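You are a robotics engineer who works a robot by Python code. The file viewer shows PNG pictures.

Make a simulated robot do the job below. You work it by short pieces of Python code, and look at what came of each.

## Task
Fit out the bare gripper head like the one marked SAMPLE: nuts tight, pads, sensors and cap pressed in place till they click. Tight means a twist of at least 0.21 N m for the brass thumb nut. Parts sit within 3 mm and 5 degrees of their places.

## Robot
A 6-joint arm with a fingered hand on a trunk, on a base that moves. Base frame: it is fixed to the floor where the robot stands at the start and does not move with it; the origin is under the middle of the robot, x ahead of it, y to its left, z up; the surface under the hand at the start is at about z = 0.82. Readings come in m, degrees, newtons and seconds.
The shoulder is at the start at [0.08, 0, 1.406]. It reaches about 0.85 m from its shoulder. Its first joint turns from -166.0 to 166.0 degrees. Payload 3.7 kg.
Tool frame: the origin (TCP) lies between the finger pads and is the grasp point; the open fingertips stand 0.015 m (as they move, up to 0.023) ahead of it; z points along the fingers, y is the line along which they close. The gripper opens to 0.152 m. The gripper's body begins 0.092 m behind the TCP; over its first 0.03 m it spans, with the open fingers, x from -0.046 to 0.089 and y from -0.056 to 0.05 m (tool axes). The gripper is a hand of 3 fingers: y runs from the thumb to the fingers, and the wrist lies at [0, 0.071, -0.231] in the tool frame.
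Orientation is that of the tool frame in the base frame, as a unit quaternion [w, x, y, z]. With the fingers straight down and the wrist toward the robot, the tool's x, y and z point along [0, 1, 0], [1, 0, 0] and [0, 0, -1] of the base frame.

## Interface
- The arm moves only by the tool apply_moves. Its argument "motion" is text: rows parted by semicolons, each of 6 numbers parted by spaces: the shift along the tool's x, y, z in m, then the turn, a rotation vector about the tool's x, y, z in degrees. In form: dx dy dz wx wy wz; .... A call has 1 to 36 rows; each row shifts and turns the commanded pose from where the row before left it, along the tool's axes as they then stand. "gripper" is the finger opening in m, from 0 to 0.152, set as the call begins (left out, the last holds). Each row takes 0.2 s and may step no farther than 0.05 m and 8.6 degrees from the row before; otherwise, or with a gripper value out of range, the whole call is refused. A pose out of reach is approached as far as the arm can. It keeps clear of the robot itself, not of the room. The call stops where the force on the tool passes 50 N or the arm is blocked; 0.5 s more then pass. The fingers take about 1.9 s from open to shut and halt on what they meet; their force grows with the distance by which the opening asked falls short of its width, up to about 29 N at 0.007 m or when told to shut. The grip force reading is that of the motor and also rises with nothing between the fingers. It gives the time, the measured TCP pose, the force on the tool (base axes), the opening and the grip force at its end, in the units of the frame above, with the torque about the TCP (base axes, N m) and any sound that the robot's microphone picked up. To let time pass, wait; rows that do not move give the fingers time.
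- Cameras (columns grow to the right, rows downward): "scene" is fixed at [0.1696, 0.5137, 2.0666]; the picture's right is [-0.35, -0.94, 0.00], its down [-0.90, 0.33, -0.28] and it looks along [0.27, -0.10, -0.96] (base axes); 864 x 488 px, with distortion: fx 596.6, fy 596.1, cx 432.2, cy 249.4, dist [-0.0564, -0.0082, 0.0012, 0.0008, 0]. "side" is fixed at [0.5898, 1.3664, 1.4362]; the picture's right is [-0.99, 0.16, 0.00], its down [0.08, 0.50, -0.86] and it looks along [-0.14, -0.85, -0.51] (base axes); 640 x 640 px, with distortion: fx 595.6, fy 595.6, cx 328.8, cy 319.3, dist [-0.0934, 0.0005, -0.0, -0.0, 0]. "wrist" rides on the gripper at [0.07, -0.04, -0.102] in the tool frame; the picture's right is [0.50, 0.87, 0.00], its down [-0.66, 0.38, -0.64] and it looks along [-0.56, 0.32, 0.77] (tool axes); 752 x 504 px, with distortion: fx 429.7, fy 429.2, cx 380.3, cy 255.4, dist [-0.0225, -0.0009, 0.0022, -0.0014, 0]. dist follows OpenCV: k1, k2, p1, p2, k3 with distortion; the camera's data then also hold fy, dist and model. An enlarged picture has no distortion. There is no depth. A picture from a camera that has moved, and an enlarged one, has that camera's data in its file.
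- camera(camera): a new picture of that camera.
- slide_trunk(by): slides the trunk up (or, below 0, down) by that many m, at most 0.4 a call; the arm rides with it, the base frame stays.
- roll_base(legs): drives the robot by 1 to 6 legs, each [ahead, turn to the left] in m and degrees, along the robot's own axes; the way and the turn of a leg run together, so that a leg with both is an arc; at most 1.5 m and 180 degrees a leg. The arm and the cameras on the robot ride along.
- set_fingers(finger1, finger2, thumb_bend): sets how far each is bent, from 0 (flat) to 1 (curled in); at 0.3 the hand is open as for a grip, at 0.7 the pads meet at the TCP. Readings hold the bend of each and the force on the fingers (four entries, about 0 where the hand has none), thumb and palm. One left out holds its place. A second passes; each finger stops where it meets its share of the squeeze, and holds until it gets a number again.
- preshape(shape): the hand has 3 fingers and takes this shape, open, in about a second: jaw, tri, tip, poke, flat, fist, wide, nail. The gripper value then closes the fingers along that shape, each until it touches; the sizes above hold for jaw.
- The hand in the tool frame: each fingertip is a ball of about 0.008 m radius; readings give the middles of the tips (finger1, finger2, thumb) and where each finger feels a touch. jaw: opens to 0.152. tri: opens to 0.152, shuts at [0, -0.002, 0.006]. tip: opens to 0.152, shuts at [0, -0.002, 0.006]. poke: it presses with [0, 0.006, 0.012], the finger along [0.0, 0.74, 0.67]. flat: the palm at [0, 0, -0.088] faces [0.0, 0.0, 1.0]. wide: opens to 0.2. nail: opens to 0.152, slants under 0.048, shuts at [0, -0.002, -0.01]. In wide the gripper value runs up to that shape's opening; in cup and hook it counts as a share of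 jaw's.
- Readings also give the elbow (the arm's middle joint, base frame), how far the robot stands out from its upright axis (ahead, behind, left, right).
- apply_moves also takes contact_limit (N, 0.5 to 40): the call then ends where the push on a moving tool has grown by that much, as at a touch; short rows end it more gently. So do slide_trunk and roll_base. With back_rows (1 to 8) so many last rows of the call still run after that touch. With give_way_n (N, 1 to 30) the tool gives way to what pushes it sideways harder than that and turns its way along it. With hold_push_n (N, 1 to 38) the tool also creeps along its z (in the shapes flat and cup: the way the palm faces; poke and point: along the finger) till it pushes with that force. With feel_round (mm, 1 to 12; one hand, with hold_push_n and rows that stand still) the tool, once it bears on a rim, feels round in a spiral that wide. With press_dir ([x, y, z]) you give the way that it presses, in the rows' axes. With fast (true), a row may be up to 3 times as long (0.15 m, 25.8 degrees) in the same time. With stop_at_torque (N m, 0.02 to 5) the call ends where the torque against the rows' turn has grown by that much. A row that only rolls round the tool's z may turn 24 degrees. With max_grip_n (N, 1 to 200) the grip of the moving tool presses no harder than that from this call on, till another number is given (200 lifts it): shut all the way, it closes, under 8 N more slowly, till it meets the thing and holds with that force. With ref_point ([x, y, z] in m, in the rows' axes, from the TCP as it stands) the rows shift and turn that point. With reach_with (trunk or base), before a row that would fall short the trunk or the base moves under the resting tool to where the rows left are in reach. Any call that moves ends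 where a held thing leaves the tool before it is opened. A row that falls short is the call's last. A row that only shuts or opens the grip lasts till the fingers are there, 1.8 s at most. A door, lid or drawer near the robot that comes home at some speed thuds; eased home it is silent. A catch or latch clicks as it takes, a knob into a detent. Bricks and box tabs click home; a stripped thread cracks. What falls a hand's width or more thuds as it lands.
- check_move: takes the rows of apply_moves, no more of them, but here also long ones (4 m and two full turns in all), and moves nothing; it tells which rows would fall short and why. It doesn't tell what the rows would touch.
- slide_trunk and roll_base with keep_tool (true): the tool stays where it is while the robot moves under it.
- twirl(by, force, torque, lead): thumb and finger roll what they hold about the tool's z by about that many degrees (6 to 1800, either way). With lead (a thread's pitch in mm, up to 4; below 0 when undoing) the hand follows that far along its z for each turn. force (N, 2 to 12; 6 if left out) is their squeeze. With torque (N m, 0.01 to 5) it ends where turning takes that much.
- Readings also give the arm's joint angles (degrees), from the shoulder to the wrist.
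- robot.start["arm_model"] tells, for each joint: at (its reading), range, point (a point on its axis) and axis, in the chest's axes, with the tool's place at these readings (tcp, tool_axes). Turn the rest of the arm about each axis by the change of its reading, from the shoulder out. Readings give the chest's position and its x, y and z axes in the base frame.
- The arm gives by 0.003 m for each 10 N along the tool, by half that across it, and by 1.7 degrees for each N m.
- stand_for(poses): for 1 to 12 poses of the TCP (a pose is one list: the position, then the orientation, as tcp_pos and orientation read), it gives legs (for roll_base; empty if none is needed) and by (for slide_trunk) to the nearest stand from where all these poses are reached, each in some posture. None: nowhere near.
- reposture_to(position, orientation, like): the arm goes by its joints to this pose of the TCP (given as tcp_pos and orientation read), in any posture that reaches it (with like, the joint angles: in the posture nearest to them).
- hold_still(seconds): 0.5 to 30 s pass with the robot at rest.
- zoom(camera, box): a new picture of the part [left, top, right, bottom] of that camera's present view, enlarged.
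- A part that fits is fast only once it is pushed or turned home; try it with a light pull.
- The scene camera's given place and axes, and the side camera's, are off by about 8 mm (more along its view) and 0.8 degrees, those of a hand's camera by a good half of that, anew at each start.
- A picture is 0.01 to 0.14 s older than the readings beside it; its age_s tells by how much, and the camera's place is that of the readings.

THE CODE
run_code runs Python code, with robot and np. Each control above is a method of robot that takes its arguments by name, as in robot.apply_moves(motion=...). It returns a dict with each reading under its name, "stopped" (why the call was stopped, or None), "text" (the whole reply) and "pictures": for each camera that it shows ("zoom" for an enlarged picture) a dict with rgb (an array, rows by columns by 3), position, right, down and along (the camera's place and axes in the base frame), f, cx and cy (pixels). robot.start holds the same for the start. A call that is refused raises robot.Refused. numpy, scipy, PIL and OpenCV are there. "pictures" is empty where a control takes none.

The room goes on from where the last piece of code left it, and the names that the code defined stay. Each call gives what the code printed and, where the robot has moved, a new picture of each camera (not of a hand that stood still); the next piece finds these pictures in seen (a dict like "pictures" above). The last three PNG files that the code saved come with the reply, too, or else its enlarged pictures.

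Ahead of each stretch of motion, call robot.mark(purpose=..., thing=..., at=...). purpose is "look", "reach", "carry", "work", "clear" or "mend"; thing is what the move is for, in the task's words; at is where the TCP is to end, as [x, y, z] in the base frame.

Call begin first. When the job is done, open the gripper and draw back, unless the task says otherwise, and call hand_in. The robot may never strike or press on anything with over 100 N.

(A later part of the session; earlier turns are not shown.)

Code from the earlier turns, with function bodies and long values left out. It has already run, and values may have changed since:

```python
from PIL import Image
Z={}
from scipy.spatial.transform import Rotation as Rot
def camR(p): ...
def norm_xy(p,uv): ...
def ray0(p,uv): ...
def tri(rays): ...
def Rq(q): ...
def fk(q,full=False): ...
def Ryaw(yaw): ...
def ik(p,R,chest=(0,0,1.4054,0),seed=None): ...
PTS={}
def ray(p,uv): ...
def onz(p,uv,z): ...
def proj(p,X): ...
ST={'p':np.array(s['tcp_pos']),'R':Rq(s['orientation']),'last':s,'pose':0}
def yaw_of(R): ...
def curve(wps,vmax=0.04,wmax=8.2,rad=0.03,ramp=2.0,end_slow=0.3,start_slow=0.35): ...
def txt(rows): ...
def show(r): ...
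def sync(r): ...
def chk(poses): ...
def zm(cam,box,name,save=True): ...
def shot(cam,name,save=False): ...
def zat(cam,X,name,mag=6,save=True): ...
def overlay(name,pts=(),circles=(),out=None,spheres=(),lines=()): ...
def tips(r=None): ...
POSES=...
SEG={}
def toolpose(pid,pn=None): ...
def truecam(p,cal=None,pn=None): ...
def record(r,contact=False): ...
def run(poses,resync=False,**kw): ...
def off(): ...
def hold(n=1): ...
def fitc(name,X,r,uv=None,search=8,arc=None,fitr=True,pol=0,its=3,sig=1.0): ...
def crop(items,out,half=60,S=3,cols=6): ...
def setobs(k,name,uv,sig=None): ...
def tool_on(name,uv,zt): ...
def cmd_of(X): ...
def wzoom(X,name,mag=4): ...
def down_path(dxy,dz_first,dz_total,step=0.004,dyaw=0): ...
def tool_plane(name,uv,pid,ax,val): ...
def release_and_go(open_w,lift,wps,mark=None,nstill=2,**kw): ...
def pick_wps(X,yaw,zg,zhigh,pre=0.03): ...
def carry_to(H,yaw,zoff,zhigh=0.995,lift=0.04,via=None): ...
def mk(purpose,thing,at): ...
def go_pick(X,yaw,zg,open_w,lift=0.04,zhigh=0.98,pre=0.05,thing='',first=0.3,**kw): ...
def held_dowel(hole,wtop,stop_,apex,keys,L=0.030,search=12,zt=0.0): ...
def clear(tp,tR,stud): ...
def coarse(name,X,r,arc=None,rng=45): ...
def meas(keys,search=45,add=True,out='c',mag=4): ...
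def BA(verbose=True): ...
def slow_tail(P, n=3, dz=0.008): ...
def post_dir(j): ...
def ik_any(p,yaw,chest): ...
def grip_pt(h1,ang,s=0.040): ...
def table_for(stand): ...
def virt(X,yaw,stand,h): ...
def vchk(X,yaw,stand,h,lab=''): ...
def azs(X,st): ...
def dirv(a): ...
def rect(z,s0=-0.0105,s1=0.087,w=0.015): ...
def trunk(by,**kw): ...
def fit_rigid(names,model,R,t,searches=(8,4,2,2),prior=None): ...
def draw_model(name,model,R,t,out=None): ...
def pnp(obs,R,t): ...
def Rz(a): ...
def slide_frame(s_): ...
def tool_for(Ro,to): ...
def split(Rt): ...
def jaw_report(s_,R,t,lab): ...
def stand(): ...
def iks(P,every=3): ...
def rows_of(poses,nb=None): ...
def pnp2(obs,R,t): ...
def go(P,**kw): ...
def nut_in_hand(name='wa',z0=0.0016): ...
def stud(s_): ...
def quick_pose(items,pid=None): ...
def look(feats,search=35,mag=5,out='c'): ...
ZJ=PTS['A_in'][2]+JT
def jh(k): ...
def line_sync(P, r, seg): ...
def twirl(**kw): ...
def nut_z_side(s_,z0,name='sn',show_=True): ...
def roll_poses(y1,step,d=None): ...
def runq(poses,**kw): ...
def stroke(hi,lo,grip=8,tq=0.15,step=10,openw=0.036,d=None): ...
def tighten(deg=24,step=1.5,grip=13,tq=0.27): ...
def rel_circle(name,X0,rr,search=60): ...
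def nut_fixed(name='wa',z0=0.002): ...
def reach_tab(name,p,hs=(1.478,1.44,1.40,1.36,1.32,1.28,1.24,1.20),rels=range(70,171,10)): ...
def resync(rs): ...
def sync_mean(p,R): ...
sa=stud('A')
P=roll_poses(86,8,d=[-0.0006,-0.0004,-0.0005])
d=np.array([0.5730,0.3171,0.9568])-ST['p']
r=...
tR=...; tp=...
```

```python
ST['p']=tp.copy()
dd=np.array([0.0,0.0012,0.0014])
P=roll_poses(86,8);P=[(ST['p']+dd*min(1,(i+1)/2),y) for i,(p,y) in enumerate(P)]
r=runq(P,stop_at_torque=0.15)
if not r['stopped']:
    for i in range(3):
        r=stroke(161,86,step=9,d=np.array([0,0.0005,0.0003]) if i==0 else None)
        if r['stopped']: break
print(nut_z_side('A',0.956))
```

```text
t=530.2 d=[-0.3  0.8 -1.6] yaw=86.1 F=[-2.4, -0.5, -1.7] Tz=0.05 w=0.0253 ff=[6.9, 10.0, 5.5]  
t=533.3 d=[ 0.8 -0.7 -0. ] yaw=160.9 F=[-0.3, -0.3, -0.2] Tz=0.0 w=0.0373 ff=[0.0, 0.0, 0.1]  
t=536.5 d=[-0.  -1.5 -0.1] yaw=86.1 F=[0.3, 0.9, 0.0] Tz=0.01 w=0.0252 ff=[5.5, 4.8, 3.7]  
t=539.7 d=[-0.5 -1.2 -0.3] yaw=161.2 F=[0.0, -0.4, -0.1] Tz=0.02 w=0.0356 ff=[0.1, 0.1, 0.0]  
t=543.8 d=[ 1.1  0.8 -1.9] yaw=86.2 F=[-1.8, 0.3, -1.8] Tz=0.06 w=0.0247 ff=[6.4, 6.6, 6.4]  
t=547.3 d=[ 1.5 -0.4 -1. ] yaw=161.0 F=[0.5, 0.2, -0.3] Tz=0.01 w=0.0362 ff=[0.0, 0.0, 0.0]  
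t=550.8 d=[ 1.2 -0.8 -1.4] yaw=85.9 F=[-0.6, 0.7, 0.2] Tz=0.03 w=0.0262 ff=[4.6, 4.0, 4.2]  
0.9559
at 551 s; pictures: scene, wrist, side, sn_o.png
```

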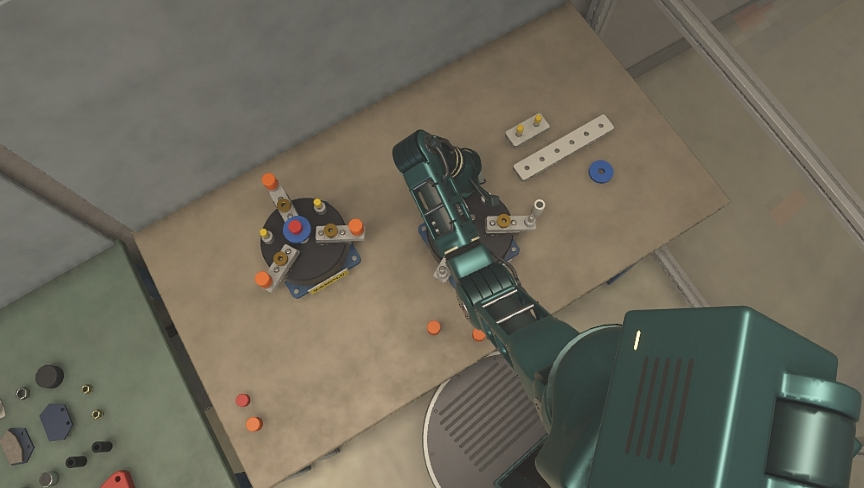

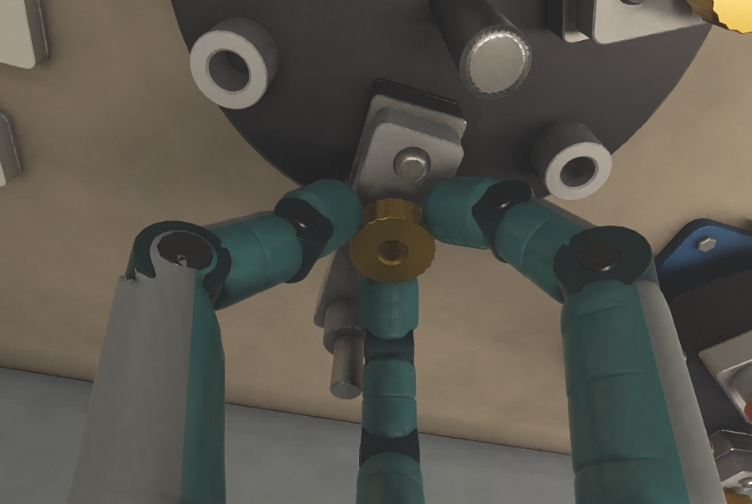

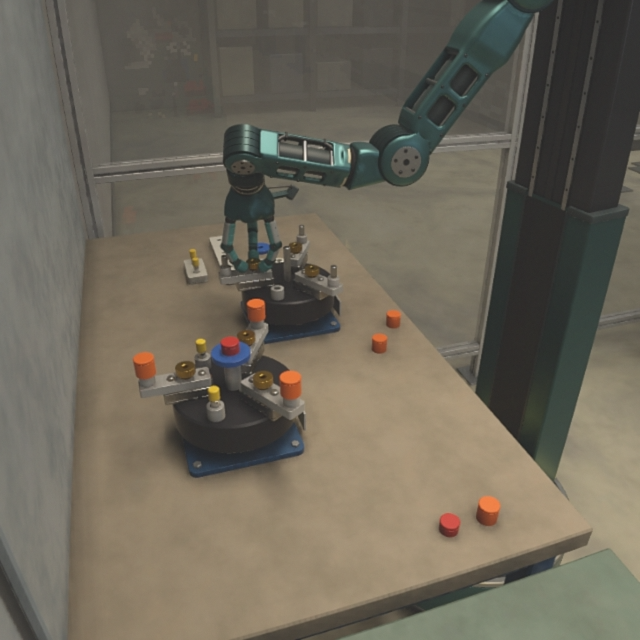

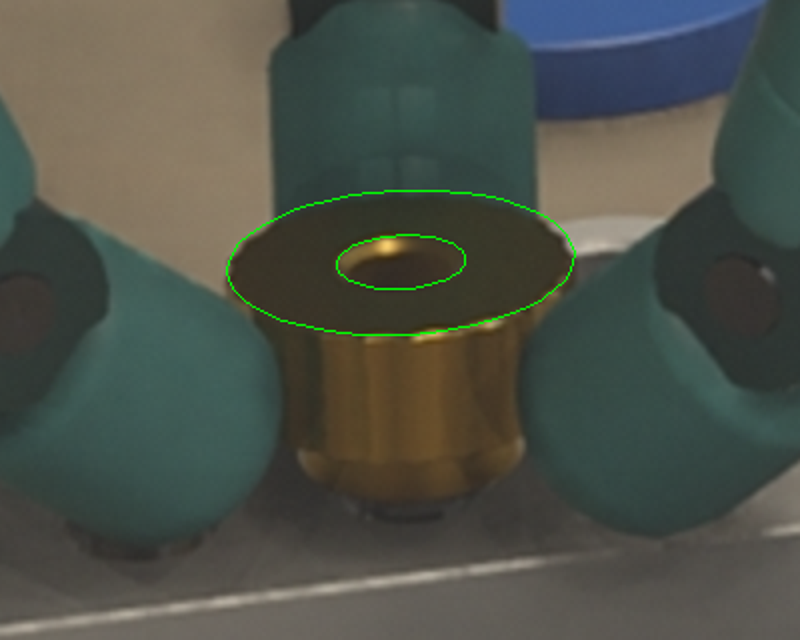

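```python
for i in range(12):
    r=stroke(161,86,step=9,d=np.array([0,0.0002,0.0003]) if i==0 else None)
    if r['stopped']: break
print(nut_z_side('A',0.953))
```

```text
t=553.9 d=[ 1.2  1.  -0.2] yaw=161.2 F=[-0.7, 0.6, -0.2] Tz=0.01 w=0.0366 ff=[0.0, 0.0, 0.0]  
t=557.1 d=[ 0.4 -0.3 -2.1] yaw=85.9 F=[0.0, 0.2, -0.6] Tz=0.0 w=0.025 ff=[5.2, 4.4, 4.8]  
t=560.1 d=[ 1.  -0.1  0.1] yaw=161.2 F=[-0.2, 0.3, 0.4] Tz=0.02 w=0.0344 ff=[0.0, 0.0, 0.0]  
t=563.6 d=[ 0.9 -0.4 -1.4] yaw=85.9 F=[-1.0, 0.1, 0.2] Tz=0.01 w=0.0243 ff=[5.6, 4.6, 4.4]  
t=566.7 d=[ 1.5  0.3 -0.8] yaw=161.2 F=[0.4, 1.8, -0.9] Tz=-0.01 w=0.0347 ff=[0.0, 0.0, 0.1]  
t=570.2 d=[ 0.7  0.1 -0.7] yaw=85.9 F=[-1.3, -0.7, 0.3] Tz=0.04 w=0.0241 ff=[7.2, 6.5, 6.9]  
t=573.2 d=[ 2.1  0.8 -0.5] yaw=161.0 F=[0.8, 0.5, 0.2] Tz=0.0 w=0.0344 ff=[0.0, 0.0, 0.0]  
t=576.3 d=[ 1.2  0.1 -2.2] yaw=86.0 F=[1.4, -2.8, 0.4] Tz=0.04 w=0.0222 ff=[7.8, 6.4, 9.5]  
t=579.3 d=[ 0.8 -0.2 -0.6] yaw=161.2 F=[-0.7, 0.1, 0.1] Tz=-0.01 w=0.0359 ff=[0.0, 0.0, 0.0]  
t=582.6 d=[ 1.  -0.  -0.7] yaw=85.9 F=[-0.8, -2.3, 0.8] Tz=0.06 w=0.0226 ff=[8.0, 6.5, 8.0]  
t=585.6 d=[ 1.3  0.5 -1.9] yaw=160.9 F=[0.6, 0.4, -0.1] Tz=-0.01 w=0.0362 ff=[0.0, 0.0, 0.0]  
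t=588.7 d=[ 0.6 -0.5 -2.6] yaw=86.0 F=[-0.9, -2.2, -0.1] Tz=0.01 w=0.0252 ff=[7.2, 6.6, 8.0]  
t=591.8 d=[ 0.8 -1.  -1.4] yaw=161.2 F=[-0.3, 0.1, 0.1] Tz=-0.01 w=0.0364 ff=[0.0, 0.1, 0.0]  
t=595.5 d=[ 0.7 -0.9 -1.9] yaw=86.1 F=[-1.8, -2.3, 0.5] Tz=0.05 w=0.0236 ff=[6.8, 5.9, 8.4]  
t=598.6 d=[ 1.1 -0.7 -1. ] yaw=161.2 F=[0.3, 0.8, -1.5] Tz=0.03 w=0.0365 ff=[0.1, 0.0, 0.1]  
t=602.2 d=[ 0.8 -1.  -1.2] yaw=85.9 F=[-1.3, -3.0, -0.1] Tz=0.05 w=0.0248 ff=[6.8, 5.4, 7.7]  
t=605.4 d=[ 1.4  1.4 -1. ] yaw=161.0 F=[0.2, -0.2, 0.1] Tz=-0.01 w=0.0348 ff=[0.0, 0.1, 0.1]  
t=608.9 d=[ 0.1 -0.5 -0.6] yaw=86.2 F=[-0.7, -2.7, -0.3] Tz=0.02 w=0.0214 ff=[7.9, 6.3, 8.6]  
t=612.3 d=[ 0.7  0.4 -0.1] yaw=161.0 F=[0.9, -0.7, -0.6] Tz=0.0 w=0.0375 ff=[0.0, 0.0, 0.1]  
t=615.5 d=[ 0.7 -0.4 -1.1] yaw=86.0 F=[-0.2, 0.4, 0.9] Tz=-0.01 w=0.026 ff=[4.8, 5.1, 4.5]  
t=618.5 d=[ 0.8 -0.1 -1.4] yaw=161.0 F=[0.6, 0.4, 0.3] Tz=0.01 w=0.0361 ff=[0.0, 0.1, 0.1]  
t=621.8 d=[ 1.2 -0.2 -1.2] yaw=86.0 F=[1.3, -1.3, 0.7] Tz=0.05 w=0.0247 ff=[3.6, 6.5, 5.4]  
t=625.0 d=[ 0.6 -0.4 -1.3] yaw=161.0 F=[0.2, -0.1, -0.6] Tz=-0.01 w=0.0341 ff=[0.0, 0.1, 0.1]  
t=628.9 d=[ 0.6 -0.4 -1.4] yaw=86.3 F=[1.4, -3.4, -1.6] Tz=0.03 w=0.0225 ff=[6.4, 8.5, 7.7]  
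0.95285
at 629 s; pictures: scene, wrist, side, sn_o.png
```

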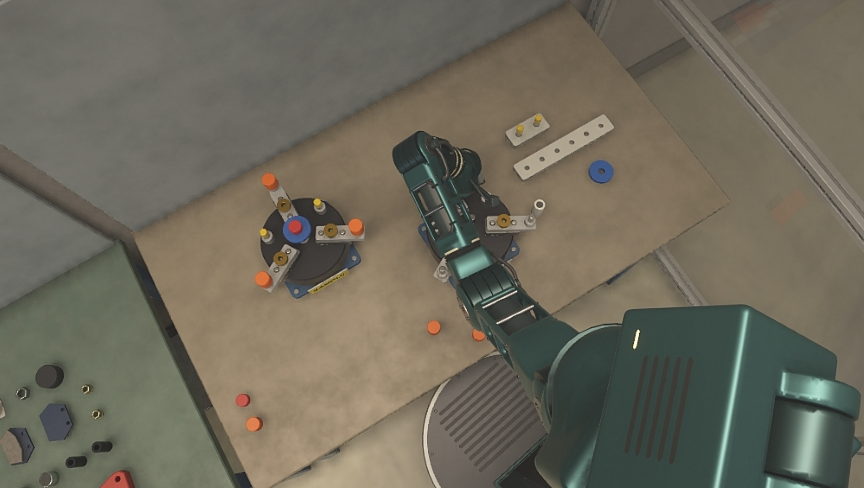

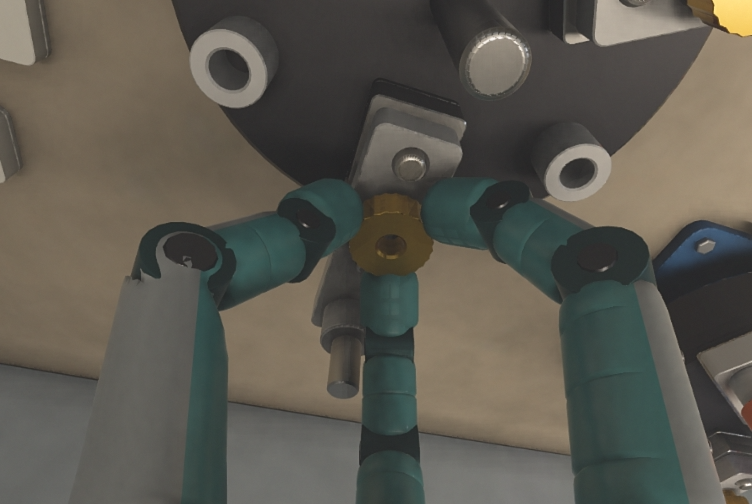

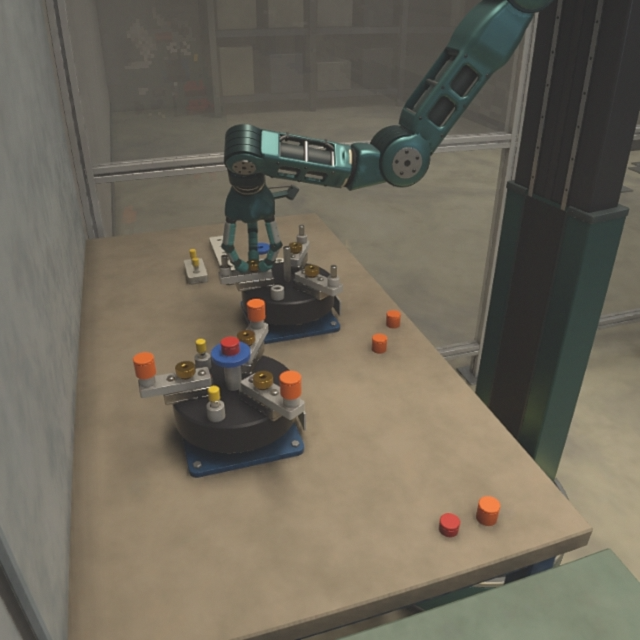

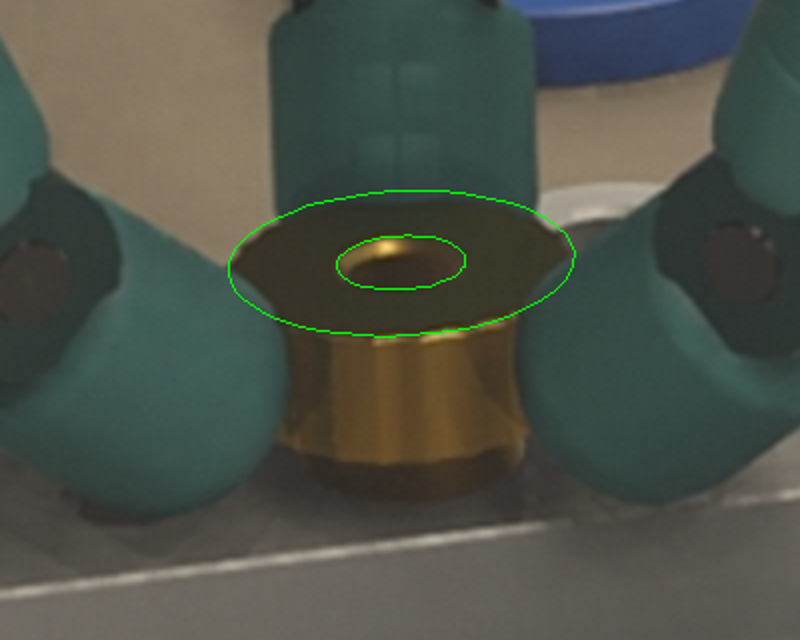

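```python
for i in range(4):
    r=stroke(161,86,step=7,grip=14,tq=0.15,d=np.array([-0.0003,-0.0002,0]) if i==0 else None)
    if r['stopped'] or r['torque'][2]>0.12: break
p=zm('wrist',[330,190,456,290],'fl0');print(r['touch'],r['tcp_pos'],np.degrees(Rq(r['orientation'])[:2,2]))
```

```text
t=632.6 d=[ 0.9 -0.3 -1. ] yaw=161.2 F=[-0.1, -0.4, 0.1] Tz=-0.03 w=0.036 ff=[0.1, 0.1, 0.0]  
t=636.6 d=[ 0.5 -2.  -0.8] yaw=86.2 F=[-0.3, 0.8, 0.1] Tz=0.0 w=0.0235 ff=[13.3, 12.5, 11.7]  
t=639.6 d=[ 0.8 -0.3 -1.2] yaw=161.0 F=[0.1, 0.3, 0.2] Tz=0.02 w=0.0363 ff=[0.1, 0.0, 0.1]  
t=643.0 d=[ 1.2 -0.8 -1.5] yaw=108.4 F=[2.0, -0.6, 0.1] Tz=0.1 w=0.0238 ff=[12.8, 13.3, 12.5] stopped in row 11: the torque grew by the amount asked; the commanded pose is now the measured one 
[[0.0121, 0.0069, 0.0052], [-0.0117, 0.0085, 0.0063], [0.0, -0.0127, 0.0054]] [0.5739, 0.3159, 0.9558] [ 0.3577 -0.0581]
at 643 s; pictures: scene, wrist, side, fl0.png
```

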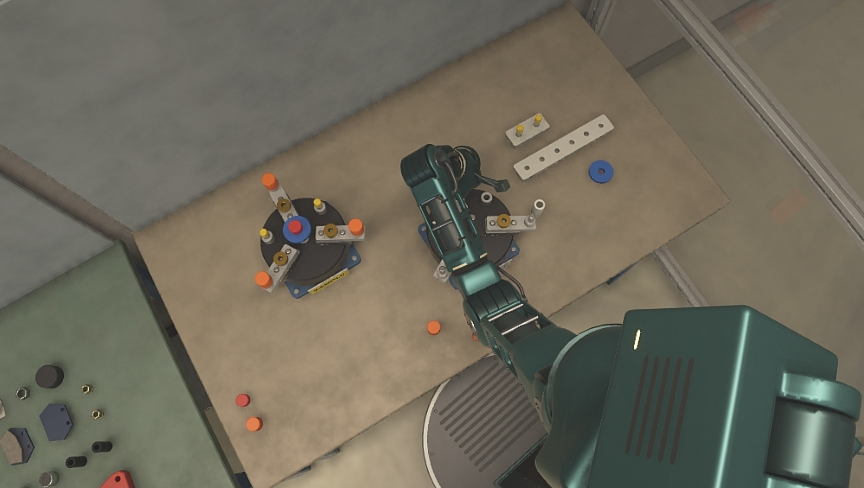

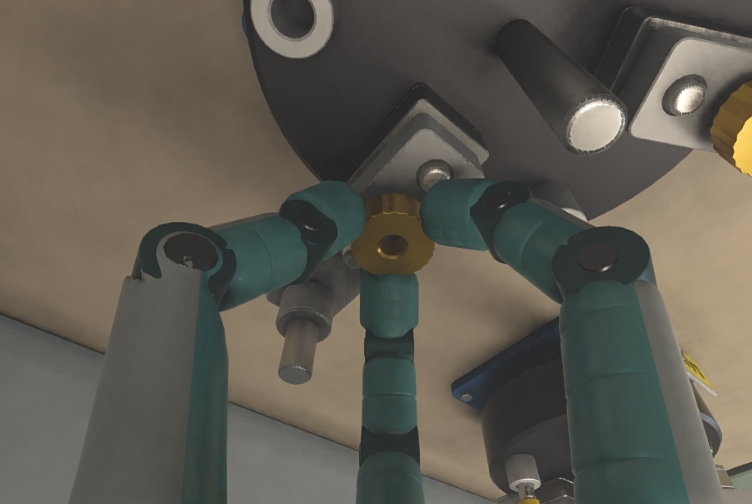

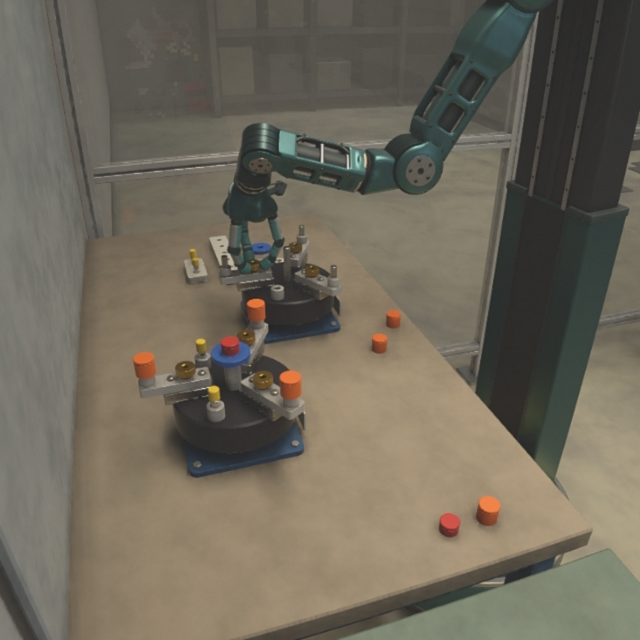

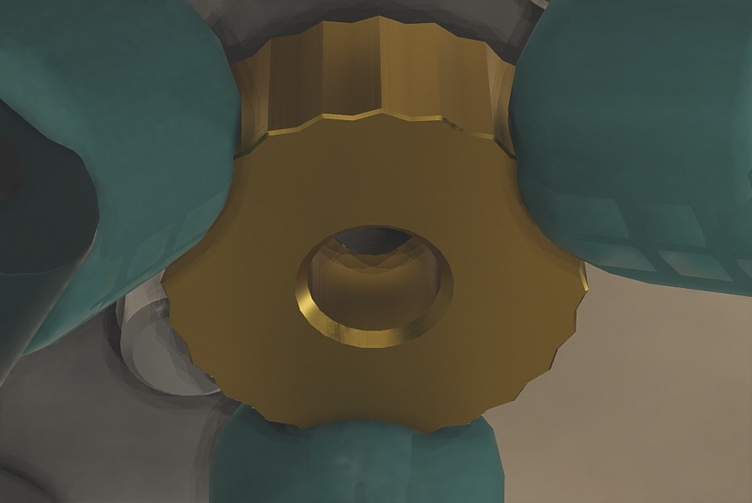

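```python
r=tighten(deg=17.5,step=1.25,grip=26,tq=0.28)
p=zm('wrist',[330,190,456,290],'fl1')
print([robot.hold_still(seconds=0.5)['torque'][2] for i in range(2)],r['touch'])
print(nut_z_side('A',0.9525,show_=False))
```

```text
t=649.0 d=[ 0.7 -1.5 -1.5] yaw=91.0 F=[1.7, -3.6, -0.2] Tz=0.27 w=0.024 ff=[24.8, 24.2, 21.9]  
[0.28, 0.28] [[0.0114, 0.0078, 0.0053], [-0.013, 0.008, 0.0053], [0.0, -0.0121, 0.005]]
0.9524
at 650 s; pictures: scene, wrist, side, fl1.png
```

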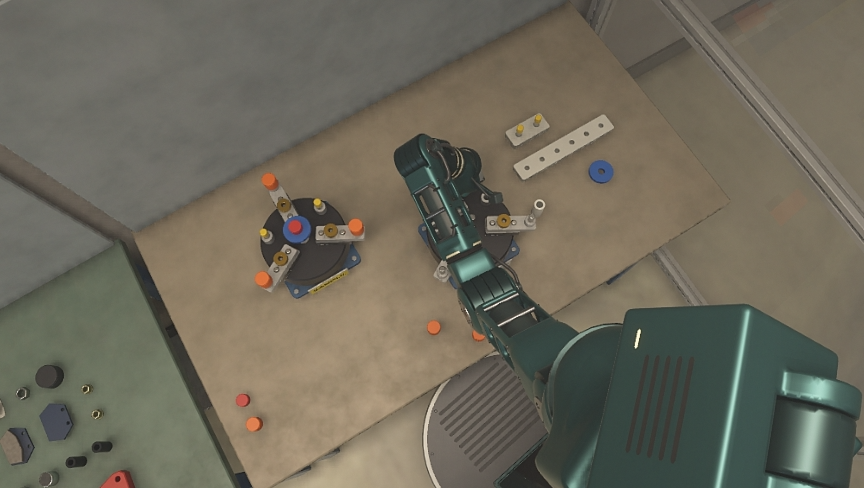

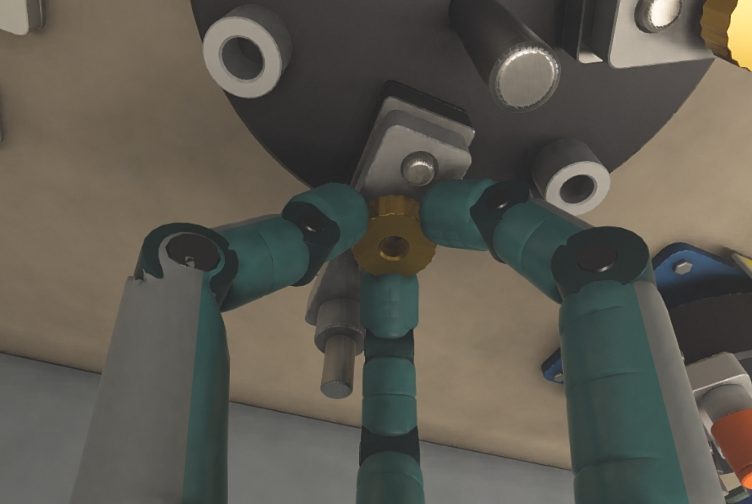

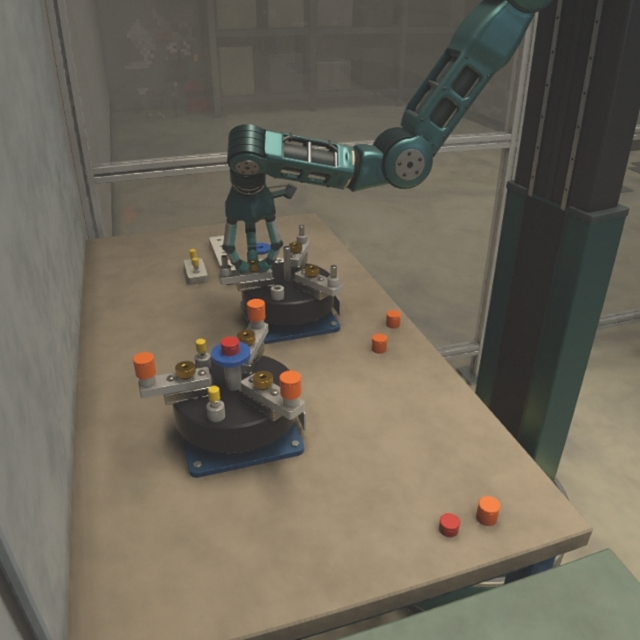

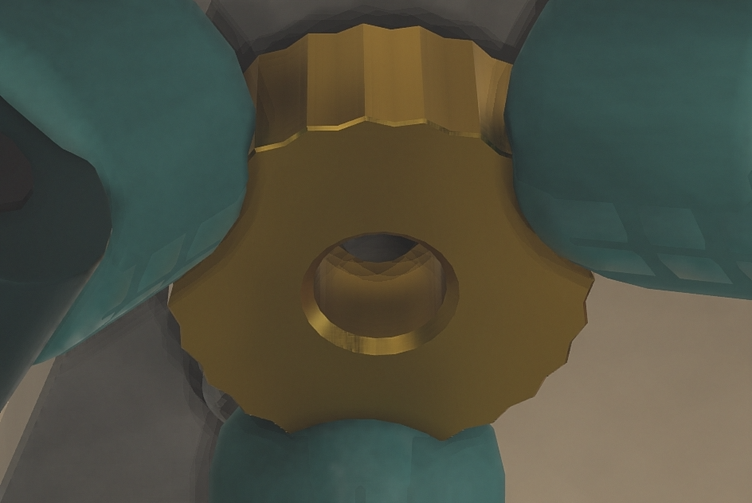

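```python
Rs=[POSES[i]['rR'] for i in (ST['pose']-1,ST['pose'])]
tl=np.mean([R[:,2] for R in Rs],0);print(np.degrees(tl[:2]))
ST['p']=np.mean([POSES[i]['rp'] for i in (ST['pose']-1,ST['pose'])],0)
def tiltR(zv):
    zv=zv/np.linalg.norm(zv);a=np.cross([0,0,-1.],zv);return Rot.from_rotvec(a).as_matrix()
ST['R']=tiltR(tl)@Ryaw(ST['yaw']);ST['seg']+=1;SEG[ST['seg']]=np.zeros(3);record(r)
NUT={s:np.r_[stud(s)[:2],0.9523] for s in 'ABC'}
PIN={s:np.r_[PTS[s+'_in'][:2]+0.076*(PTS[s+'_out'][:2]-PTS[s+'_in'][:2])/np.linalg.norm(PTS[s+'_out'][:2]-PTS[s+'_in'][:2]),0.9727] for s in 'ABC'}
print(PIN)
print('sample',[np.linalg.norm((PTS['sm_pad'+s]-PTS['sm_cap'])[:2]) for s in 'ABC'],[np.linalg.norm((PIN[s]-PTS['post'])[:2]) for s in 'ABC'])
tp,tR=look([('post',PTS['post'],0.00573,None,0.3),('S1',PTS['S1'],0.01147,None,0.3),('S2',PTS['S2'],0.01147,None,0.3),('nutA',NUT['A'],0.00513,None,0.3),('Ain',jh('A_in'),0.00628,[(170,10)],0.4)])
print(tp,np.degrees(tR[:2,2]))
it=[]
def circ(cam,X0,rr,name,mag=6,search=25,arc=None):
    (wzoom(X0,name,mag) if cam=='wrist' else zat(cam,X0,name,mag,False))
    uv=coarse(name,X0,rr,arc,search);X,r_,uv,e,fr=fitc(name,X0,rr,uv=uv,search=3,arc=arc,its=2,fitr=arc is None)
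    print(name,'d',((X-X0)*1000).round(2),'dia',round(r_*2000,2),'in',round(fr,2));it.append((name,X,r_,name));return X
circ('wrist',PIN['A'],0.0048,'wA')
for s in 'BC':
    circ('scene',PIN[s],0.005,'sc'+s,search=8);circ('side',PIN[s],0.005,'sd'+s,search=8)
crop(it,'c2')
```

```text
[ 0.1221 -0.0869]
{'A': array([0.6263, 0.3262, 0.9727]), 'B': array([0.4667, 0.193 , 0.9727]), 'C': array([0.4314, 0.398 , 0.9727])}
sample [np.float64(0.12008932090648994), np.float64(0.11892633324365201), np.float64(0.12084334800190286)] [np.float64(0.11983153170018043), np.float64(0.12010888151261913), np.float64(0.12007162148391261)]
post d [ 0.2  -0.46  0.  ] dia 11.33 in 0.79
S1 d [ 0.35 -0.03  0.  ] dia 22.95 in 1.0
S2 d [0.68 0.49 0.  ] dia 23.09 in 0.96
nutA d [ 0.29 -0.3   0.  ] dia 10.34 in 1.0
Ain d [0.78 0.39 0.  ] dia 12.56 in 1.0
dev [-0.34  0.11 -0.14] [-0.09  0.13  0.06] res [ 0.7  0.9 -0.  -0.  -0.5 -1.   0.4  0.7 -0.4 -1.2]
[0.5733 0.3157 0.9557] [-0.0117 -0.1763]
wA d [ 0.83 -0.31  0.  ] dia 10.28 in 0.94
scB d [0.1  0.33 0.  ] dia 10.0 in 0.99
sdB d [ 0.56 -1.81  0.  ] dia 9.8 in 0.98
scC d [0.69 0.59 0.  ] dia 11.29 in 0.98
sdC d [ 0.36 -0.74  0.  ] dia 9.93 in 0.91
at 650 s; pictures: c.png, c2.png
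```

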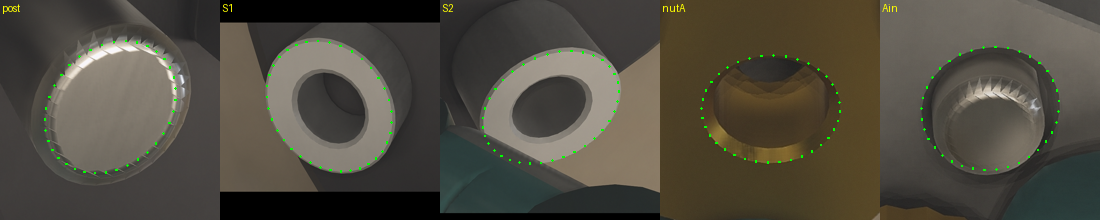

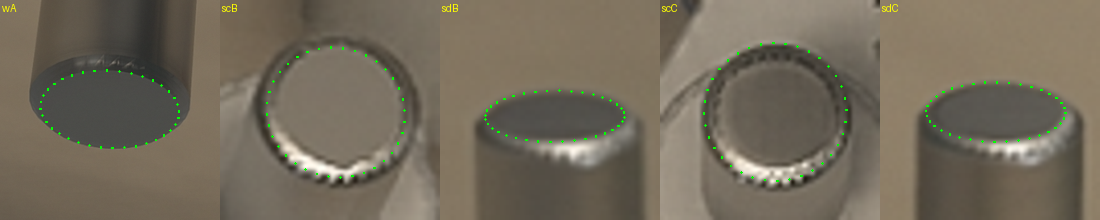

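```python
PIN['A']+=[0.0005,-0.0002,0.0003];PIN['B']+=[0.0003,0.0002,0.0003];PIN['C']+=[0.0005,0.0004,0.0003]
ST['p']=tp.copy()
pd=PTS['pad2'].copy();hv=pd+[0,0,0.030];p0=ST['p'].copy()
for ye in (136,):
    P=hold(3)+slow_tail(curve([(np.r_[p0[:2],1.008],ST['yaw']+16,0.016),(np.r_[0.46,0.385,1.008],142,0.04),(np.r_[0.375,0.436,1.0],148,0.03),(np.r_[hv[:2],0.93],ye+4,0.03),(hv,ye)],vmax=0.036))
    print(len(P));chk(P);iks(P,2)
```

```text
21
21 rows; every row is in reach
fingertips at the last pose, as now bent (base frame): [[0.334, 0.446, 0.87], [0.357, 0.47, 0.87], [0.366, 0.439, 0.87]]
[0.5733 0.3157 0.9557] 90.9 [  14.5   27.     0.    76.6  -41.1 -102.7  -96.2] 0.0
[0.5733 0.3157 0.9557] 90.9 [  14.5   27.     0.    76.6  -41.1 -102.7  -96.2] 0.0
[0.5733 0.3157 0.9818] 98.9 [  14.5   26.     0.    84.1  -41.  -102.5 -106.4] 0.0
[0.5489 0.3306 1.008 ] 114.5 [  12.7   20.5    0.    99.2  -38.6 -101.9 -122.5] 0.0
[0.4986 0.3614 1.008 ] 130.1 [   7.9   11.     0.   113.7  -34.9 -100.4 -133. ] 0.0
[0.4432 0.3951 1.0063] 142.8 [   0.7    1.9    0.   125.3  -32.5  -99.9 -138.2] 0.0
[0.3852 0.4299 0.9982] 146.9 [ -11.2   -5.8    0.   131.7  -36.  -102.5 -132.1] 0.0
[0.3563 0.4471 0.9413] 141.4 [ -19.5  -10.9    0.   123.2  -39.4  -99.1 -114. ] 0.0
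[0.3519 0.4498 0.8853] 136.7 [ -20.9  -11.7    0.   111.6  -39.7  -93.3 -101.5] 0.0
[0.3519 0.4498 0.8794] 136.0 [ -21.   -11.6    0.   110.2  -39.8  -92.8 -100.1] 0.0
[0.3519 0.4498 0.875 ] 136.0 [-21.  -11.6   0.  109.3 -39.8 -92.  -99.5] 0.0
at 650 s; pictures: scene, wrist, side
```

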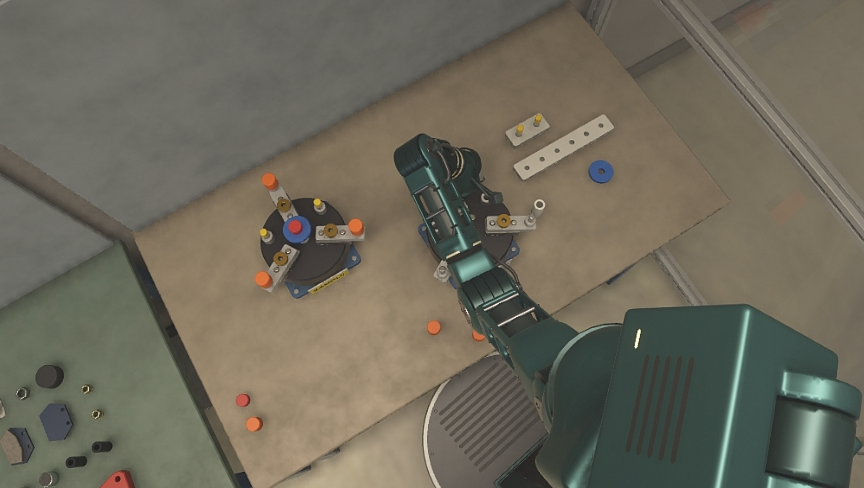

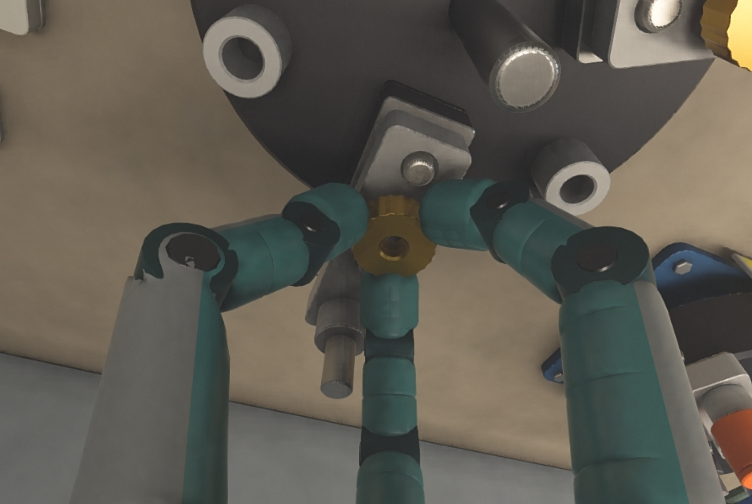

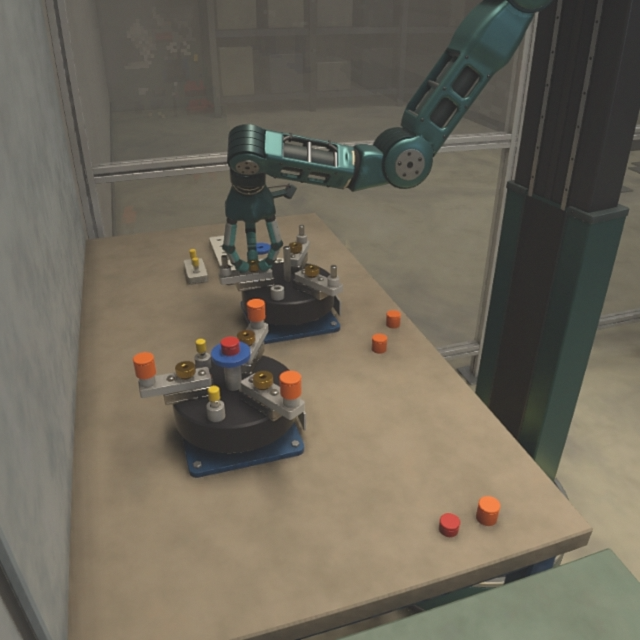

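```python
mk('reach','orange pad 2',hv)
r=go(P,gripper=0.036)
nm='pz';wzoom(pd,nm,4);Image.fromarray(Z[nm]['rgb']).save('z.png')
uv=coarse(nm,pd,0.0125,None,60);X,r_,uv,e,fr=fitc(nm,pd,0.0125,uv=uv,search=4);print((X-pd)*1000,r_*2000,e,fr)
crop([(nm,X,r_,'pad')],'c')
```

```text
t=655.4 pos=[0.3512 0.4516 0.8737] d_cmd=[-0.6713  1.837  -1.3453] yaw=135.65 tilt=[ 0.19 -0.17] F=[1.0, 0.2, -0.3] T=[-0.01, 0.01, -0.03] w=0.0363 gf=0.2 ff=[0.0, 0.0, 0.1, 0.0, 0.0, 0.0] q=[-21.3, -11.2, 0.0, 108.8, -40.0, -92.4, -99.1] h=1.4468 stop=None
   >> ["joints allow a turn about the tool's z of: [30.0, -60.0]"]
[ 0.1856 -1.2297  0.    ] 26.038145256640423 0.44276333951880054 0.8583333333333333
at 655 s; pictures: scene, wrist, side, z.png, c.png
```

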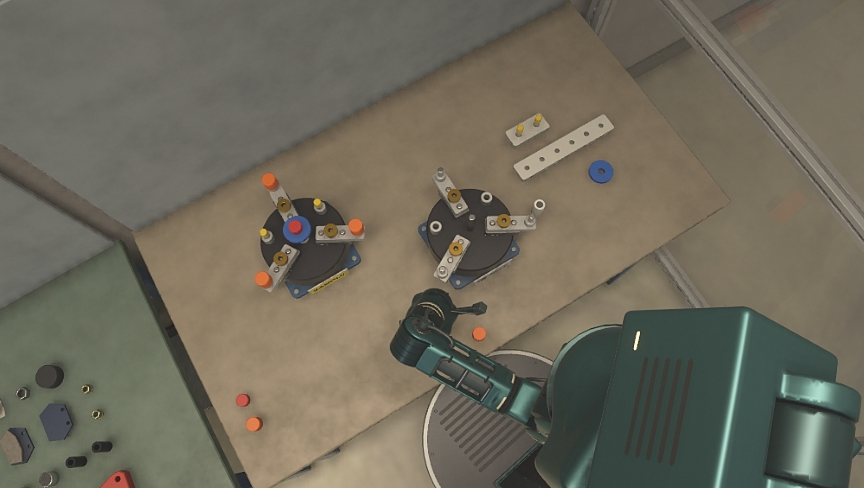

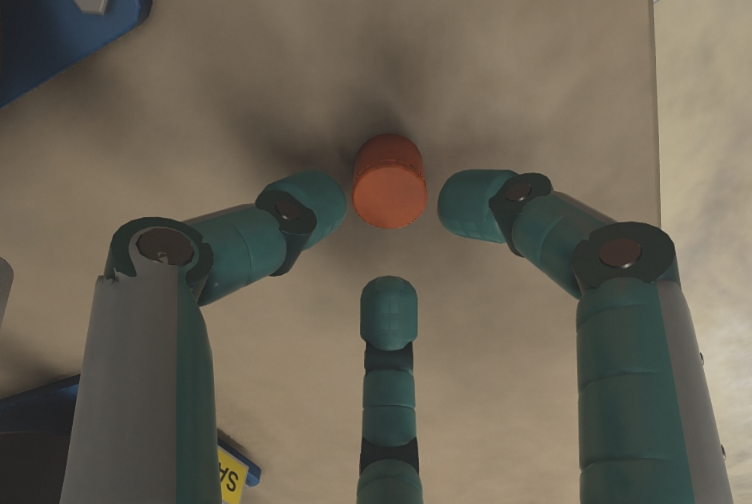

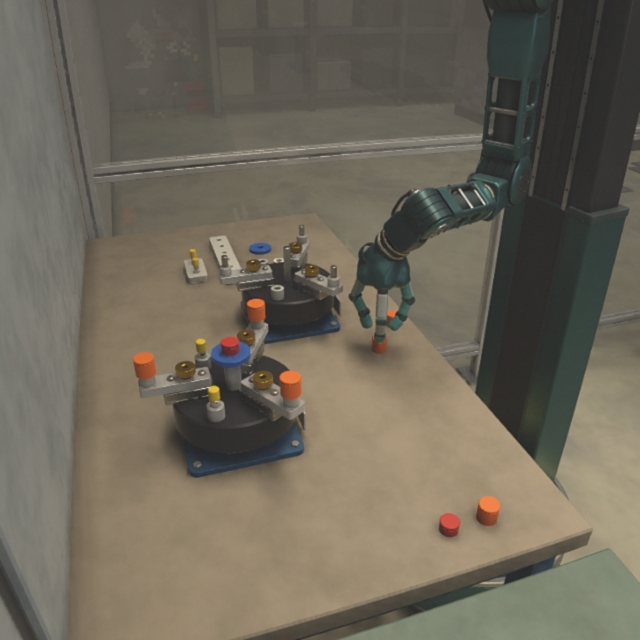

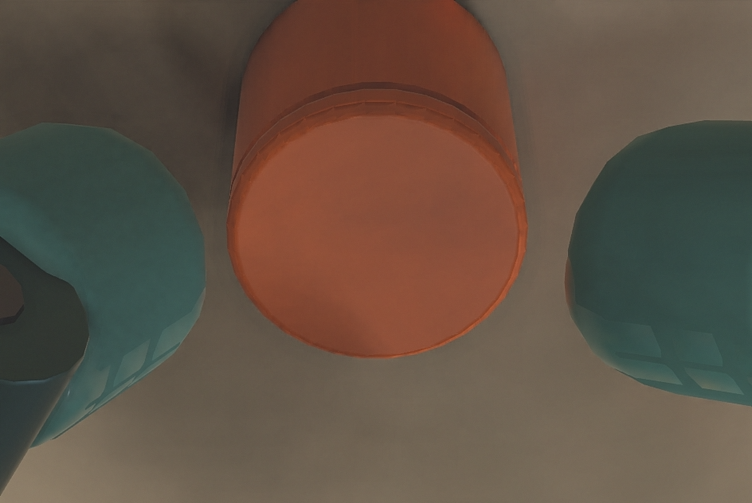

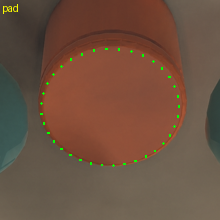

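```python
P=down_path([0.0003,-0.0007],0.012,0.032,step=0.007)
r=run(P,gripper=0.044,contact_limit=4)
def pad_rel(z0,rr=0.013,name='wa',fit=True):
    zm('wrist',[300,190,488,316],name,False)
    tp,tR=toolpose(ST['pose']);X0=tp+tR@np.array([0,0,z0])
    uv=coarse(name,X0,rr,None,45);X,r_,uv,e,fr=fitc(name,X0,rr,uv=uv,search=3,its=2)
    o,_=truecam(Z[name]);X2=o+(X-o)*rr/r_
    print('at z0: base rel',((X-tp)*1000).round(2),'tool',(tR.T@(X-tp)*1000).round(2),'dia',round(r_*2000,2),'| by size',((X2-tp)*1000).round(2),'rms',round(e,2),'in',round(fr,2))
    overlay(name,circles=[(X,r_)]);return X-tp,X2-tp
pad_rel(-0.003)
```

```text
t=657.2 pos=[0.3535 0.4503 0.8431] d_cmd=[1.3287 1.237  0.0547] yaw=135.80 tilt=[ 0.09 -0.21] F=[0.7, -0.3, 0.5] T=[0.03, 0.0, 0.01] w=0.0442 gf=0.0 ff=[0.1, 0.0, 0.0, 0.0, 0.1, 0.0] q=[-21.1, -10.9, 0.0, 101.6, -40.0, -86.9, -94.8] h=1.4468 stop=None
   >> ["joints allow a turn about the tool's z of: [50.0, -60.0]"]
at z0: base rel [-0.84 -1.38  3.  ] tool [ 1.58 -0.35 -3.  ] dia 26.35 | by size [-1.07 -2.51  4.36] rms 0.4 in 0.87
at 657 s; pictures: scene, wrist, side, wa_o.png
```

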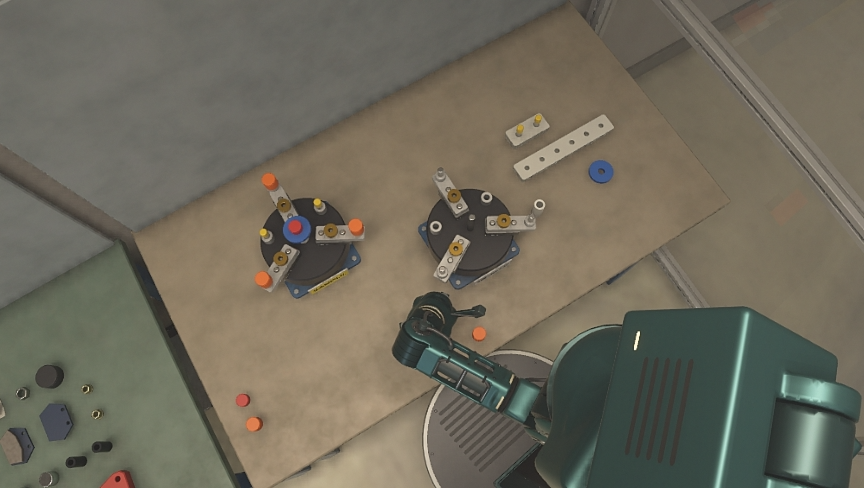

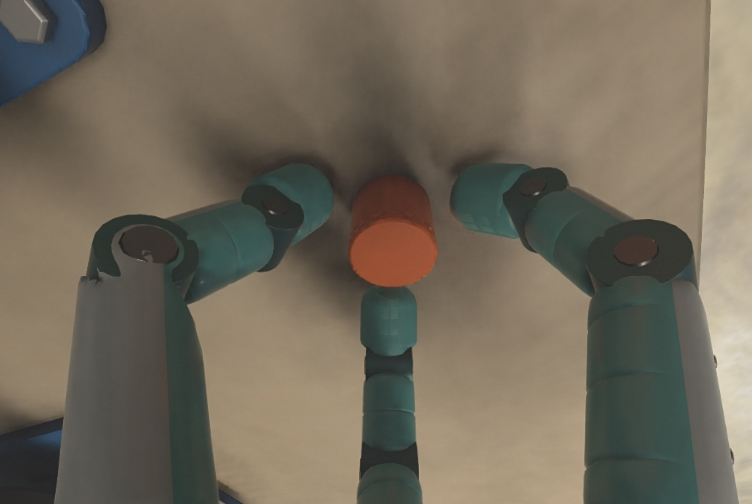

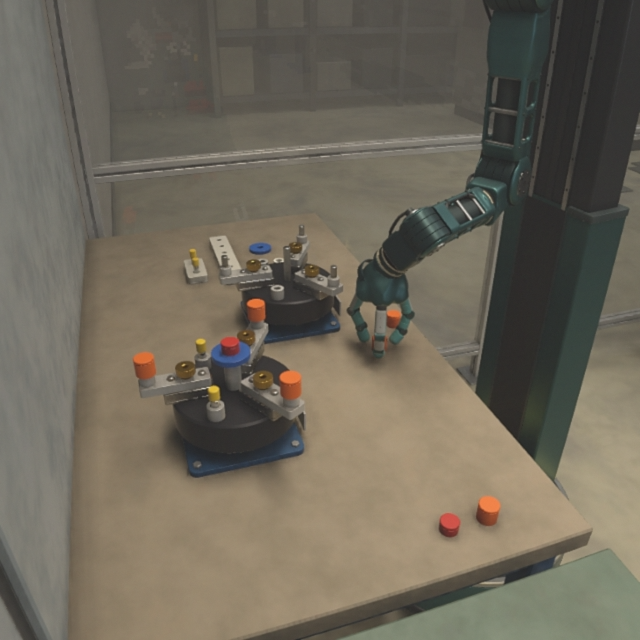

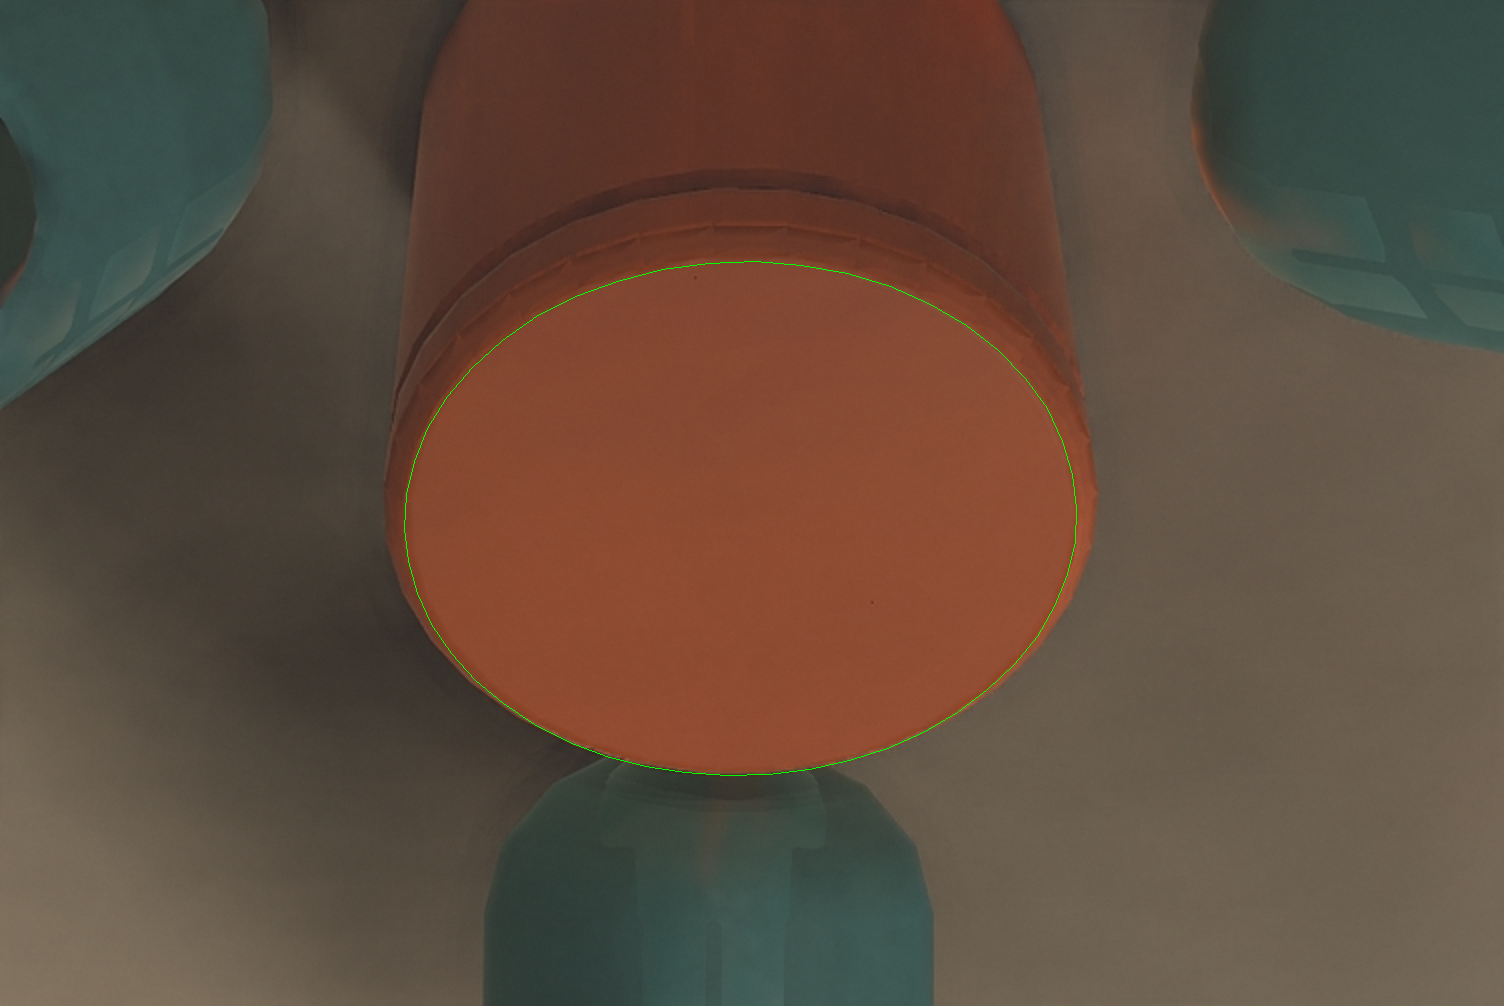

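```python
p0=ST['p'].copy();dd=np.array([-0.0008,-0.0010,0.0])
P=[(p0+dd*min(1,(i+1)/2),ST['yaw']) for i in range(7)]
r=run(P,gripper=0.0,max_grip_n=24)
pad_rel(-0.0027)
hv=PIN['C']+[0,0,0.031];p0=ST['p'].copy()
P=slow_tail(curve([(np.r_[p0[:2],0.95],141,0.04),(np.r_[0.372,0.437,1.018],148,0.03),(np.r_[hv[:2],1.018],142,0.012),(hv,142)],vmax=0.03),n=4,dz=0.008)
print(len(P));chk(P);iks(P,2)
```

```text
t=659.7 pos=[0.3527 0.4498 0.8434] d_cmd=[1.3287 1.737  0.3547] yaw=135.80 tilt=[ 0.09 -0.21] F=[-0.5, 0.2, 0.4] T=[-0.02, 0.03, 0.02] w=0.0254 gf=23.4 ff=[19.5, 17.9, 0.0, 0.0, 19.0, 0.0] q=[-20.9, -11.1, 0.0, 101.7, -40.0, -86.8, -94.9] h=1.4468 stop=None
   >> ['mean force: [0.09, -0.27, 0.0]', 'touch: [[0.0128, 0.0079, 0.0048], [-0.013, 0.0086, 0.0051], [-0.0001, -0.0118, 0.0049]]', "joints allow a turn about the tool's z of: [50.0, -60.0]"]
at z0: base rel [-1.04  3.25  2.7 ] tool [-1.62  3.   -2.7 ] dia 26.83 | by size [-1.56  0.47  5.88] rms 0.26 in 0.92
15
15 rows; every row is in reach
fingertips at the last pose, as now bent (base frame): [[0.414, 0.392, 0.999], [0.435, 0.419, 0.999], [0.446, 0.389, 0.999]]
[0.3514 0.4481 0.8529] 136.5 [-20.2 -11.7   0.  104.5 -39.7 -87.6 -97.3] 0.0
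[0.3514 0.4481 0.9002] 138.7 [ -20.1  -12.1    0.   115.1  -39.5  -94.  -105.6] 0.0
[0.3552 0.446  0.9563] 142.0 [ -18.9  -10.5    0.   126.2  -39.4 -101.1 -117.1] 0.0
[0.3728 0.4361 1.0082] 146.6 [ -13.8   -5.9    0.   134.3  -37.7 -105.8 -131.8] 0.0
[0.4184 0.4071 1.018 ] 143.4 [  -3.2    0.1    0.   130.4  -34.5 -104.1 -137.8] 0.0
[0.4319 0.3984 1.012 ] 142.0 [  -0.5    1.2    0.   127.5  -33.7 -102.1 -137.7] 0.0
[0.4319 0.3984 1.0068] 142.0 [  -0.5    0.7    0.   126.8  -33.5 -101.1 -137. ] 0.0
[0.4319 0.3984 1.004 ] 142.0 [  -0.5    0.5    0.   126.3  -33.5 -100.6 -136.6] 0.0
at 660 s; pictures: scene, wrist, side, wa_o.png
```

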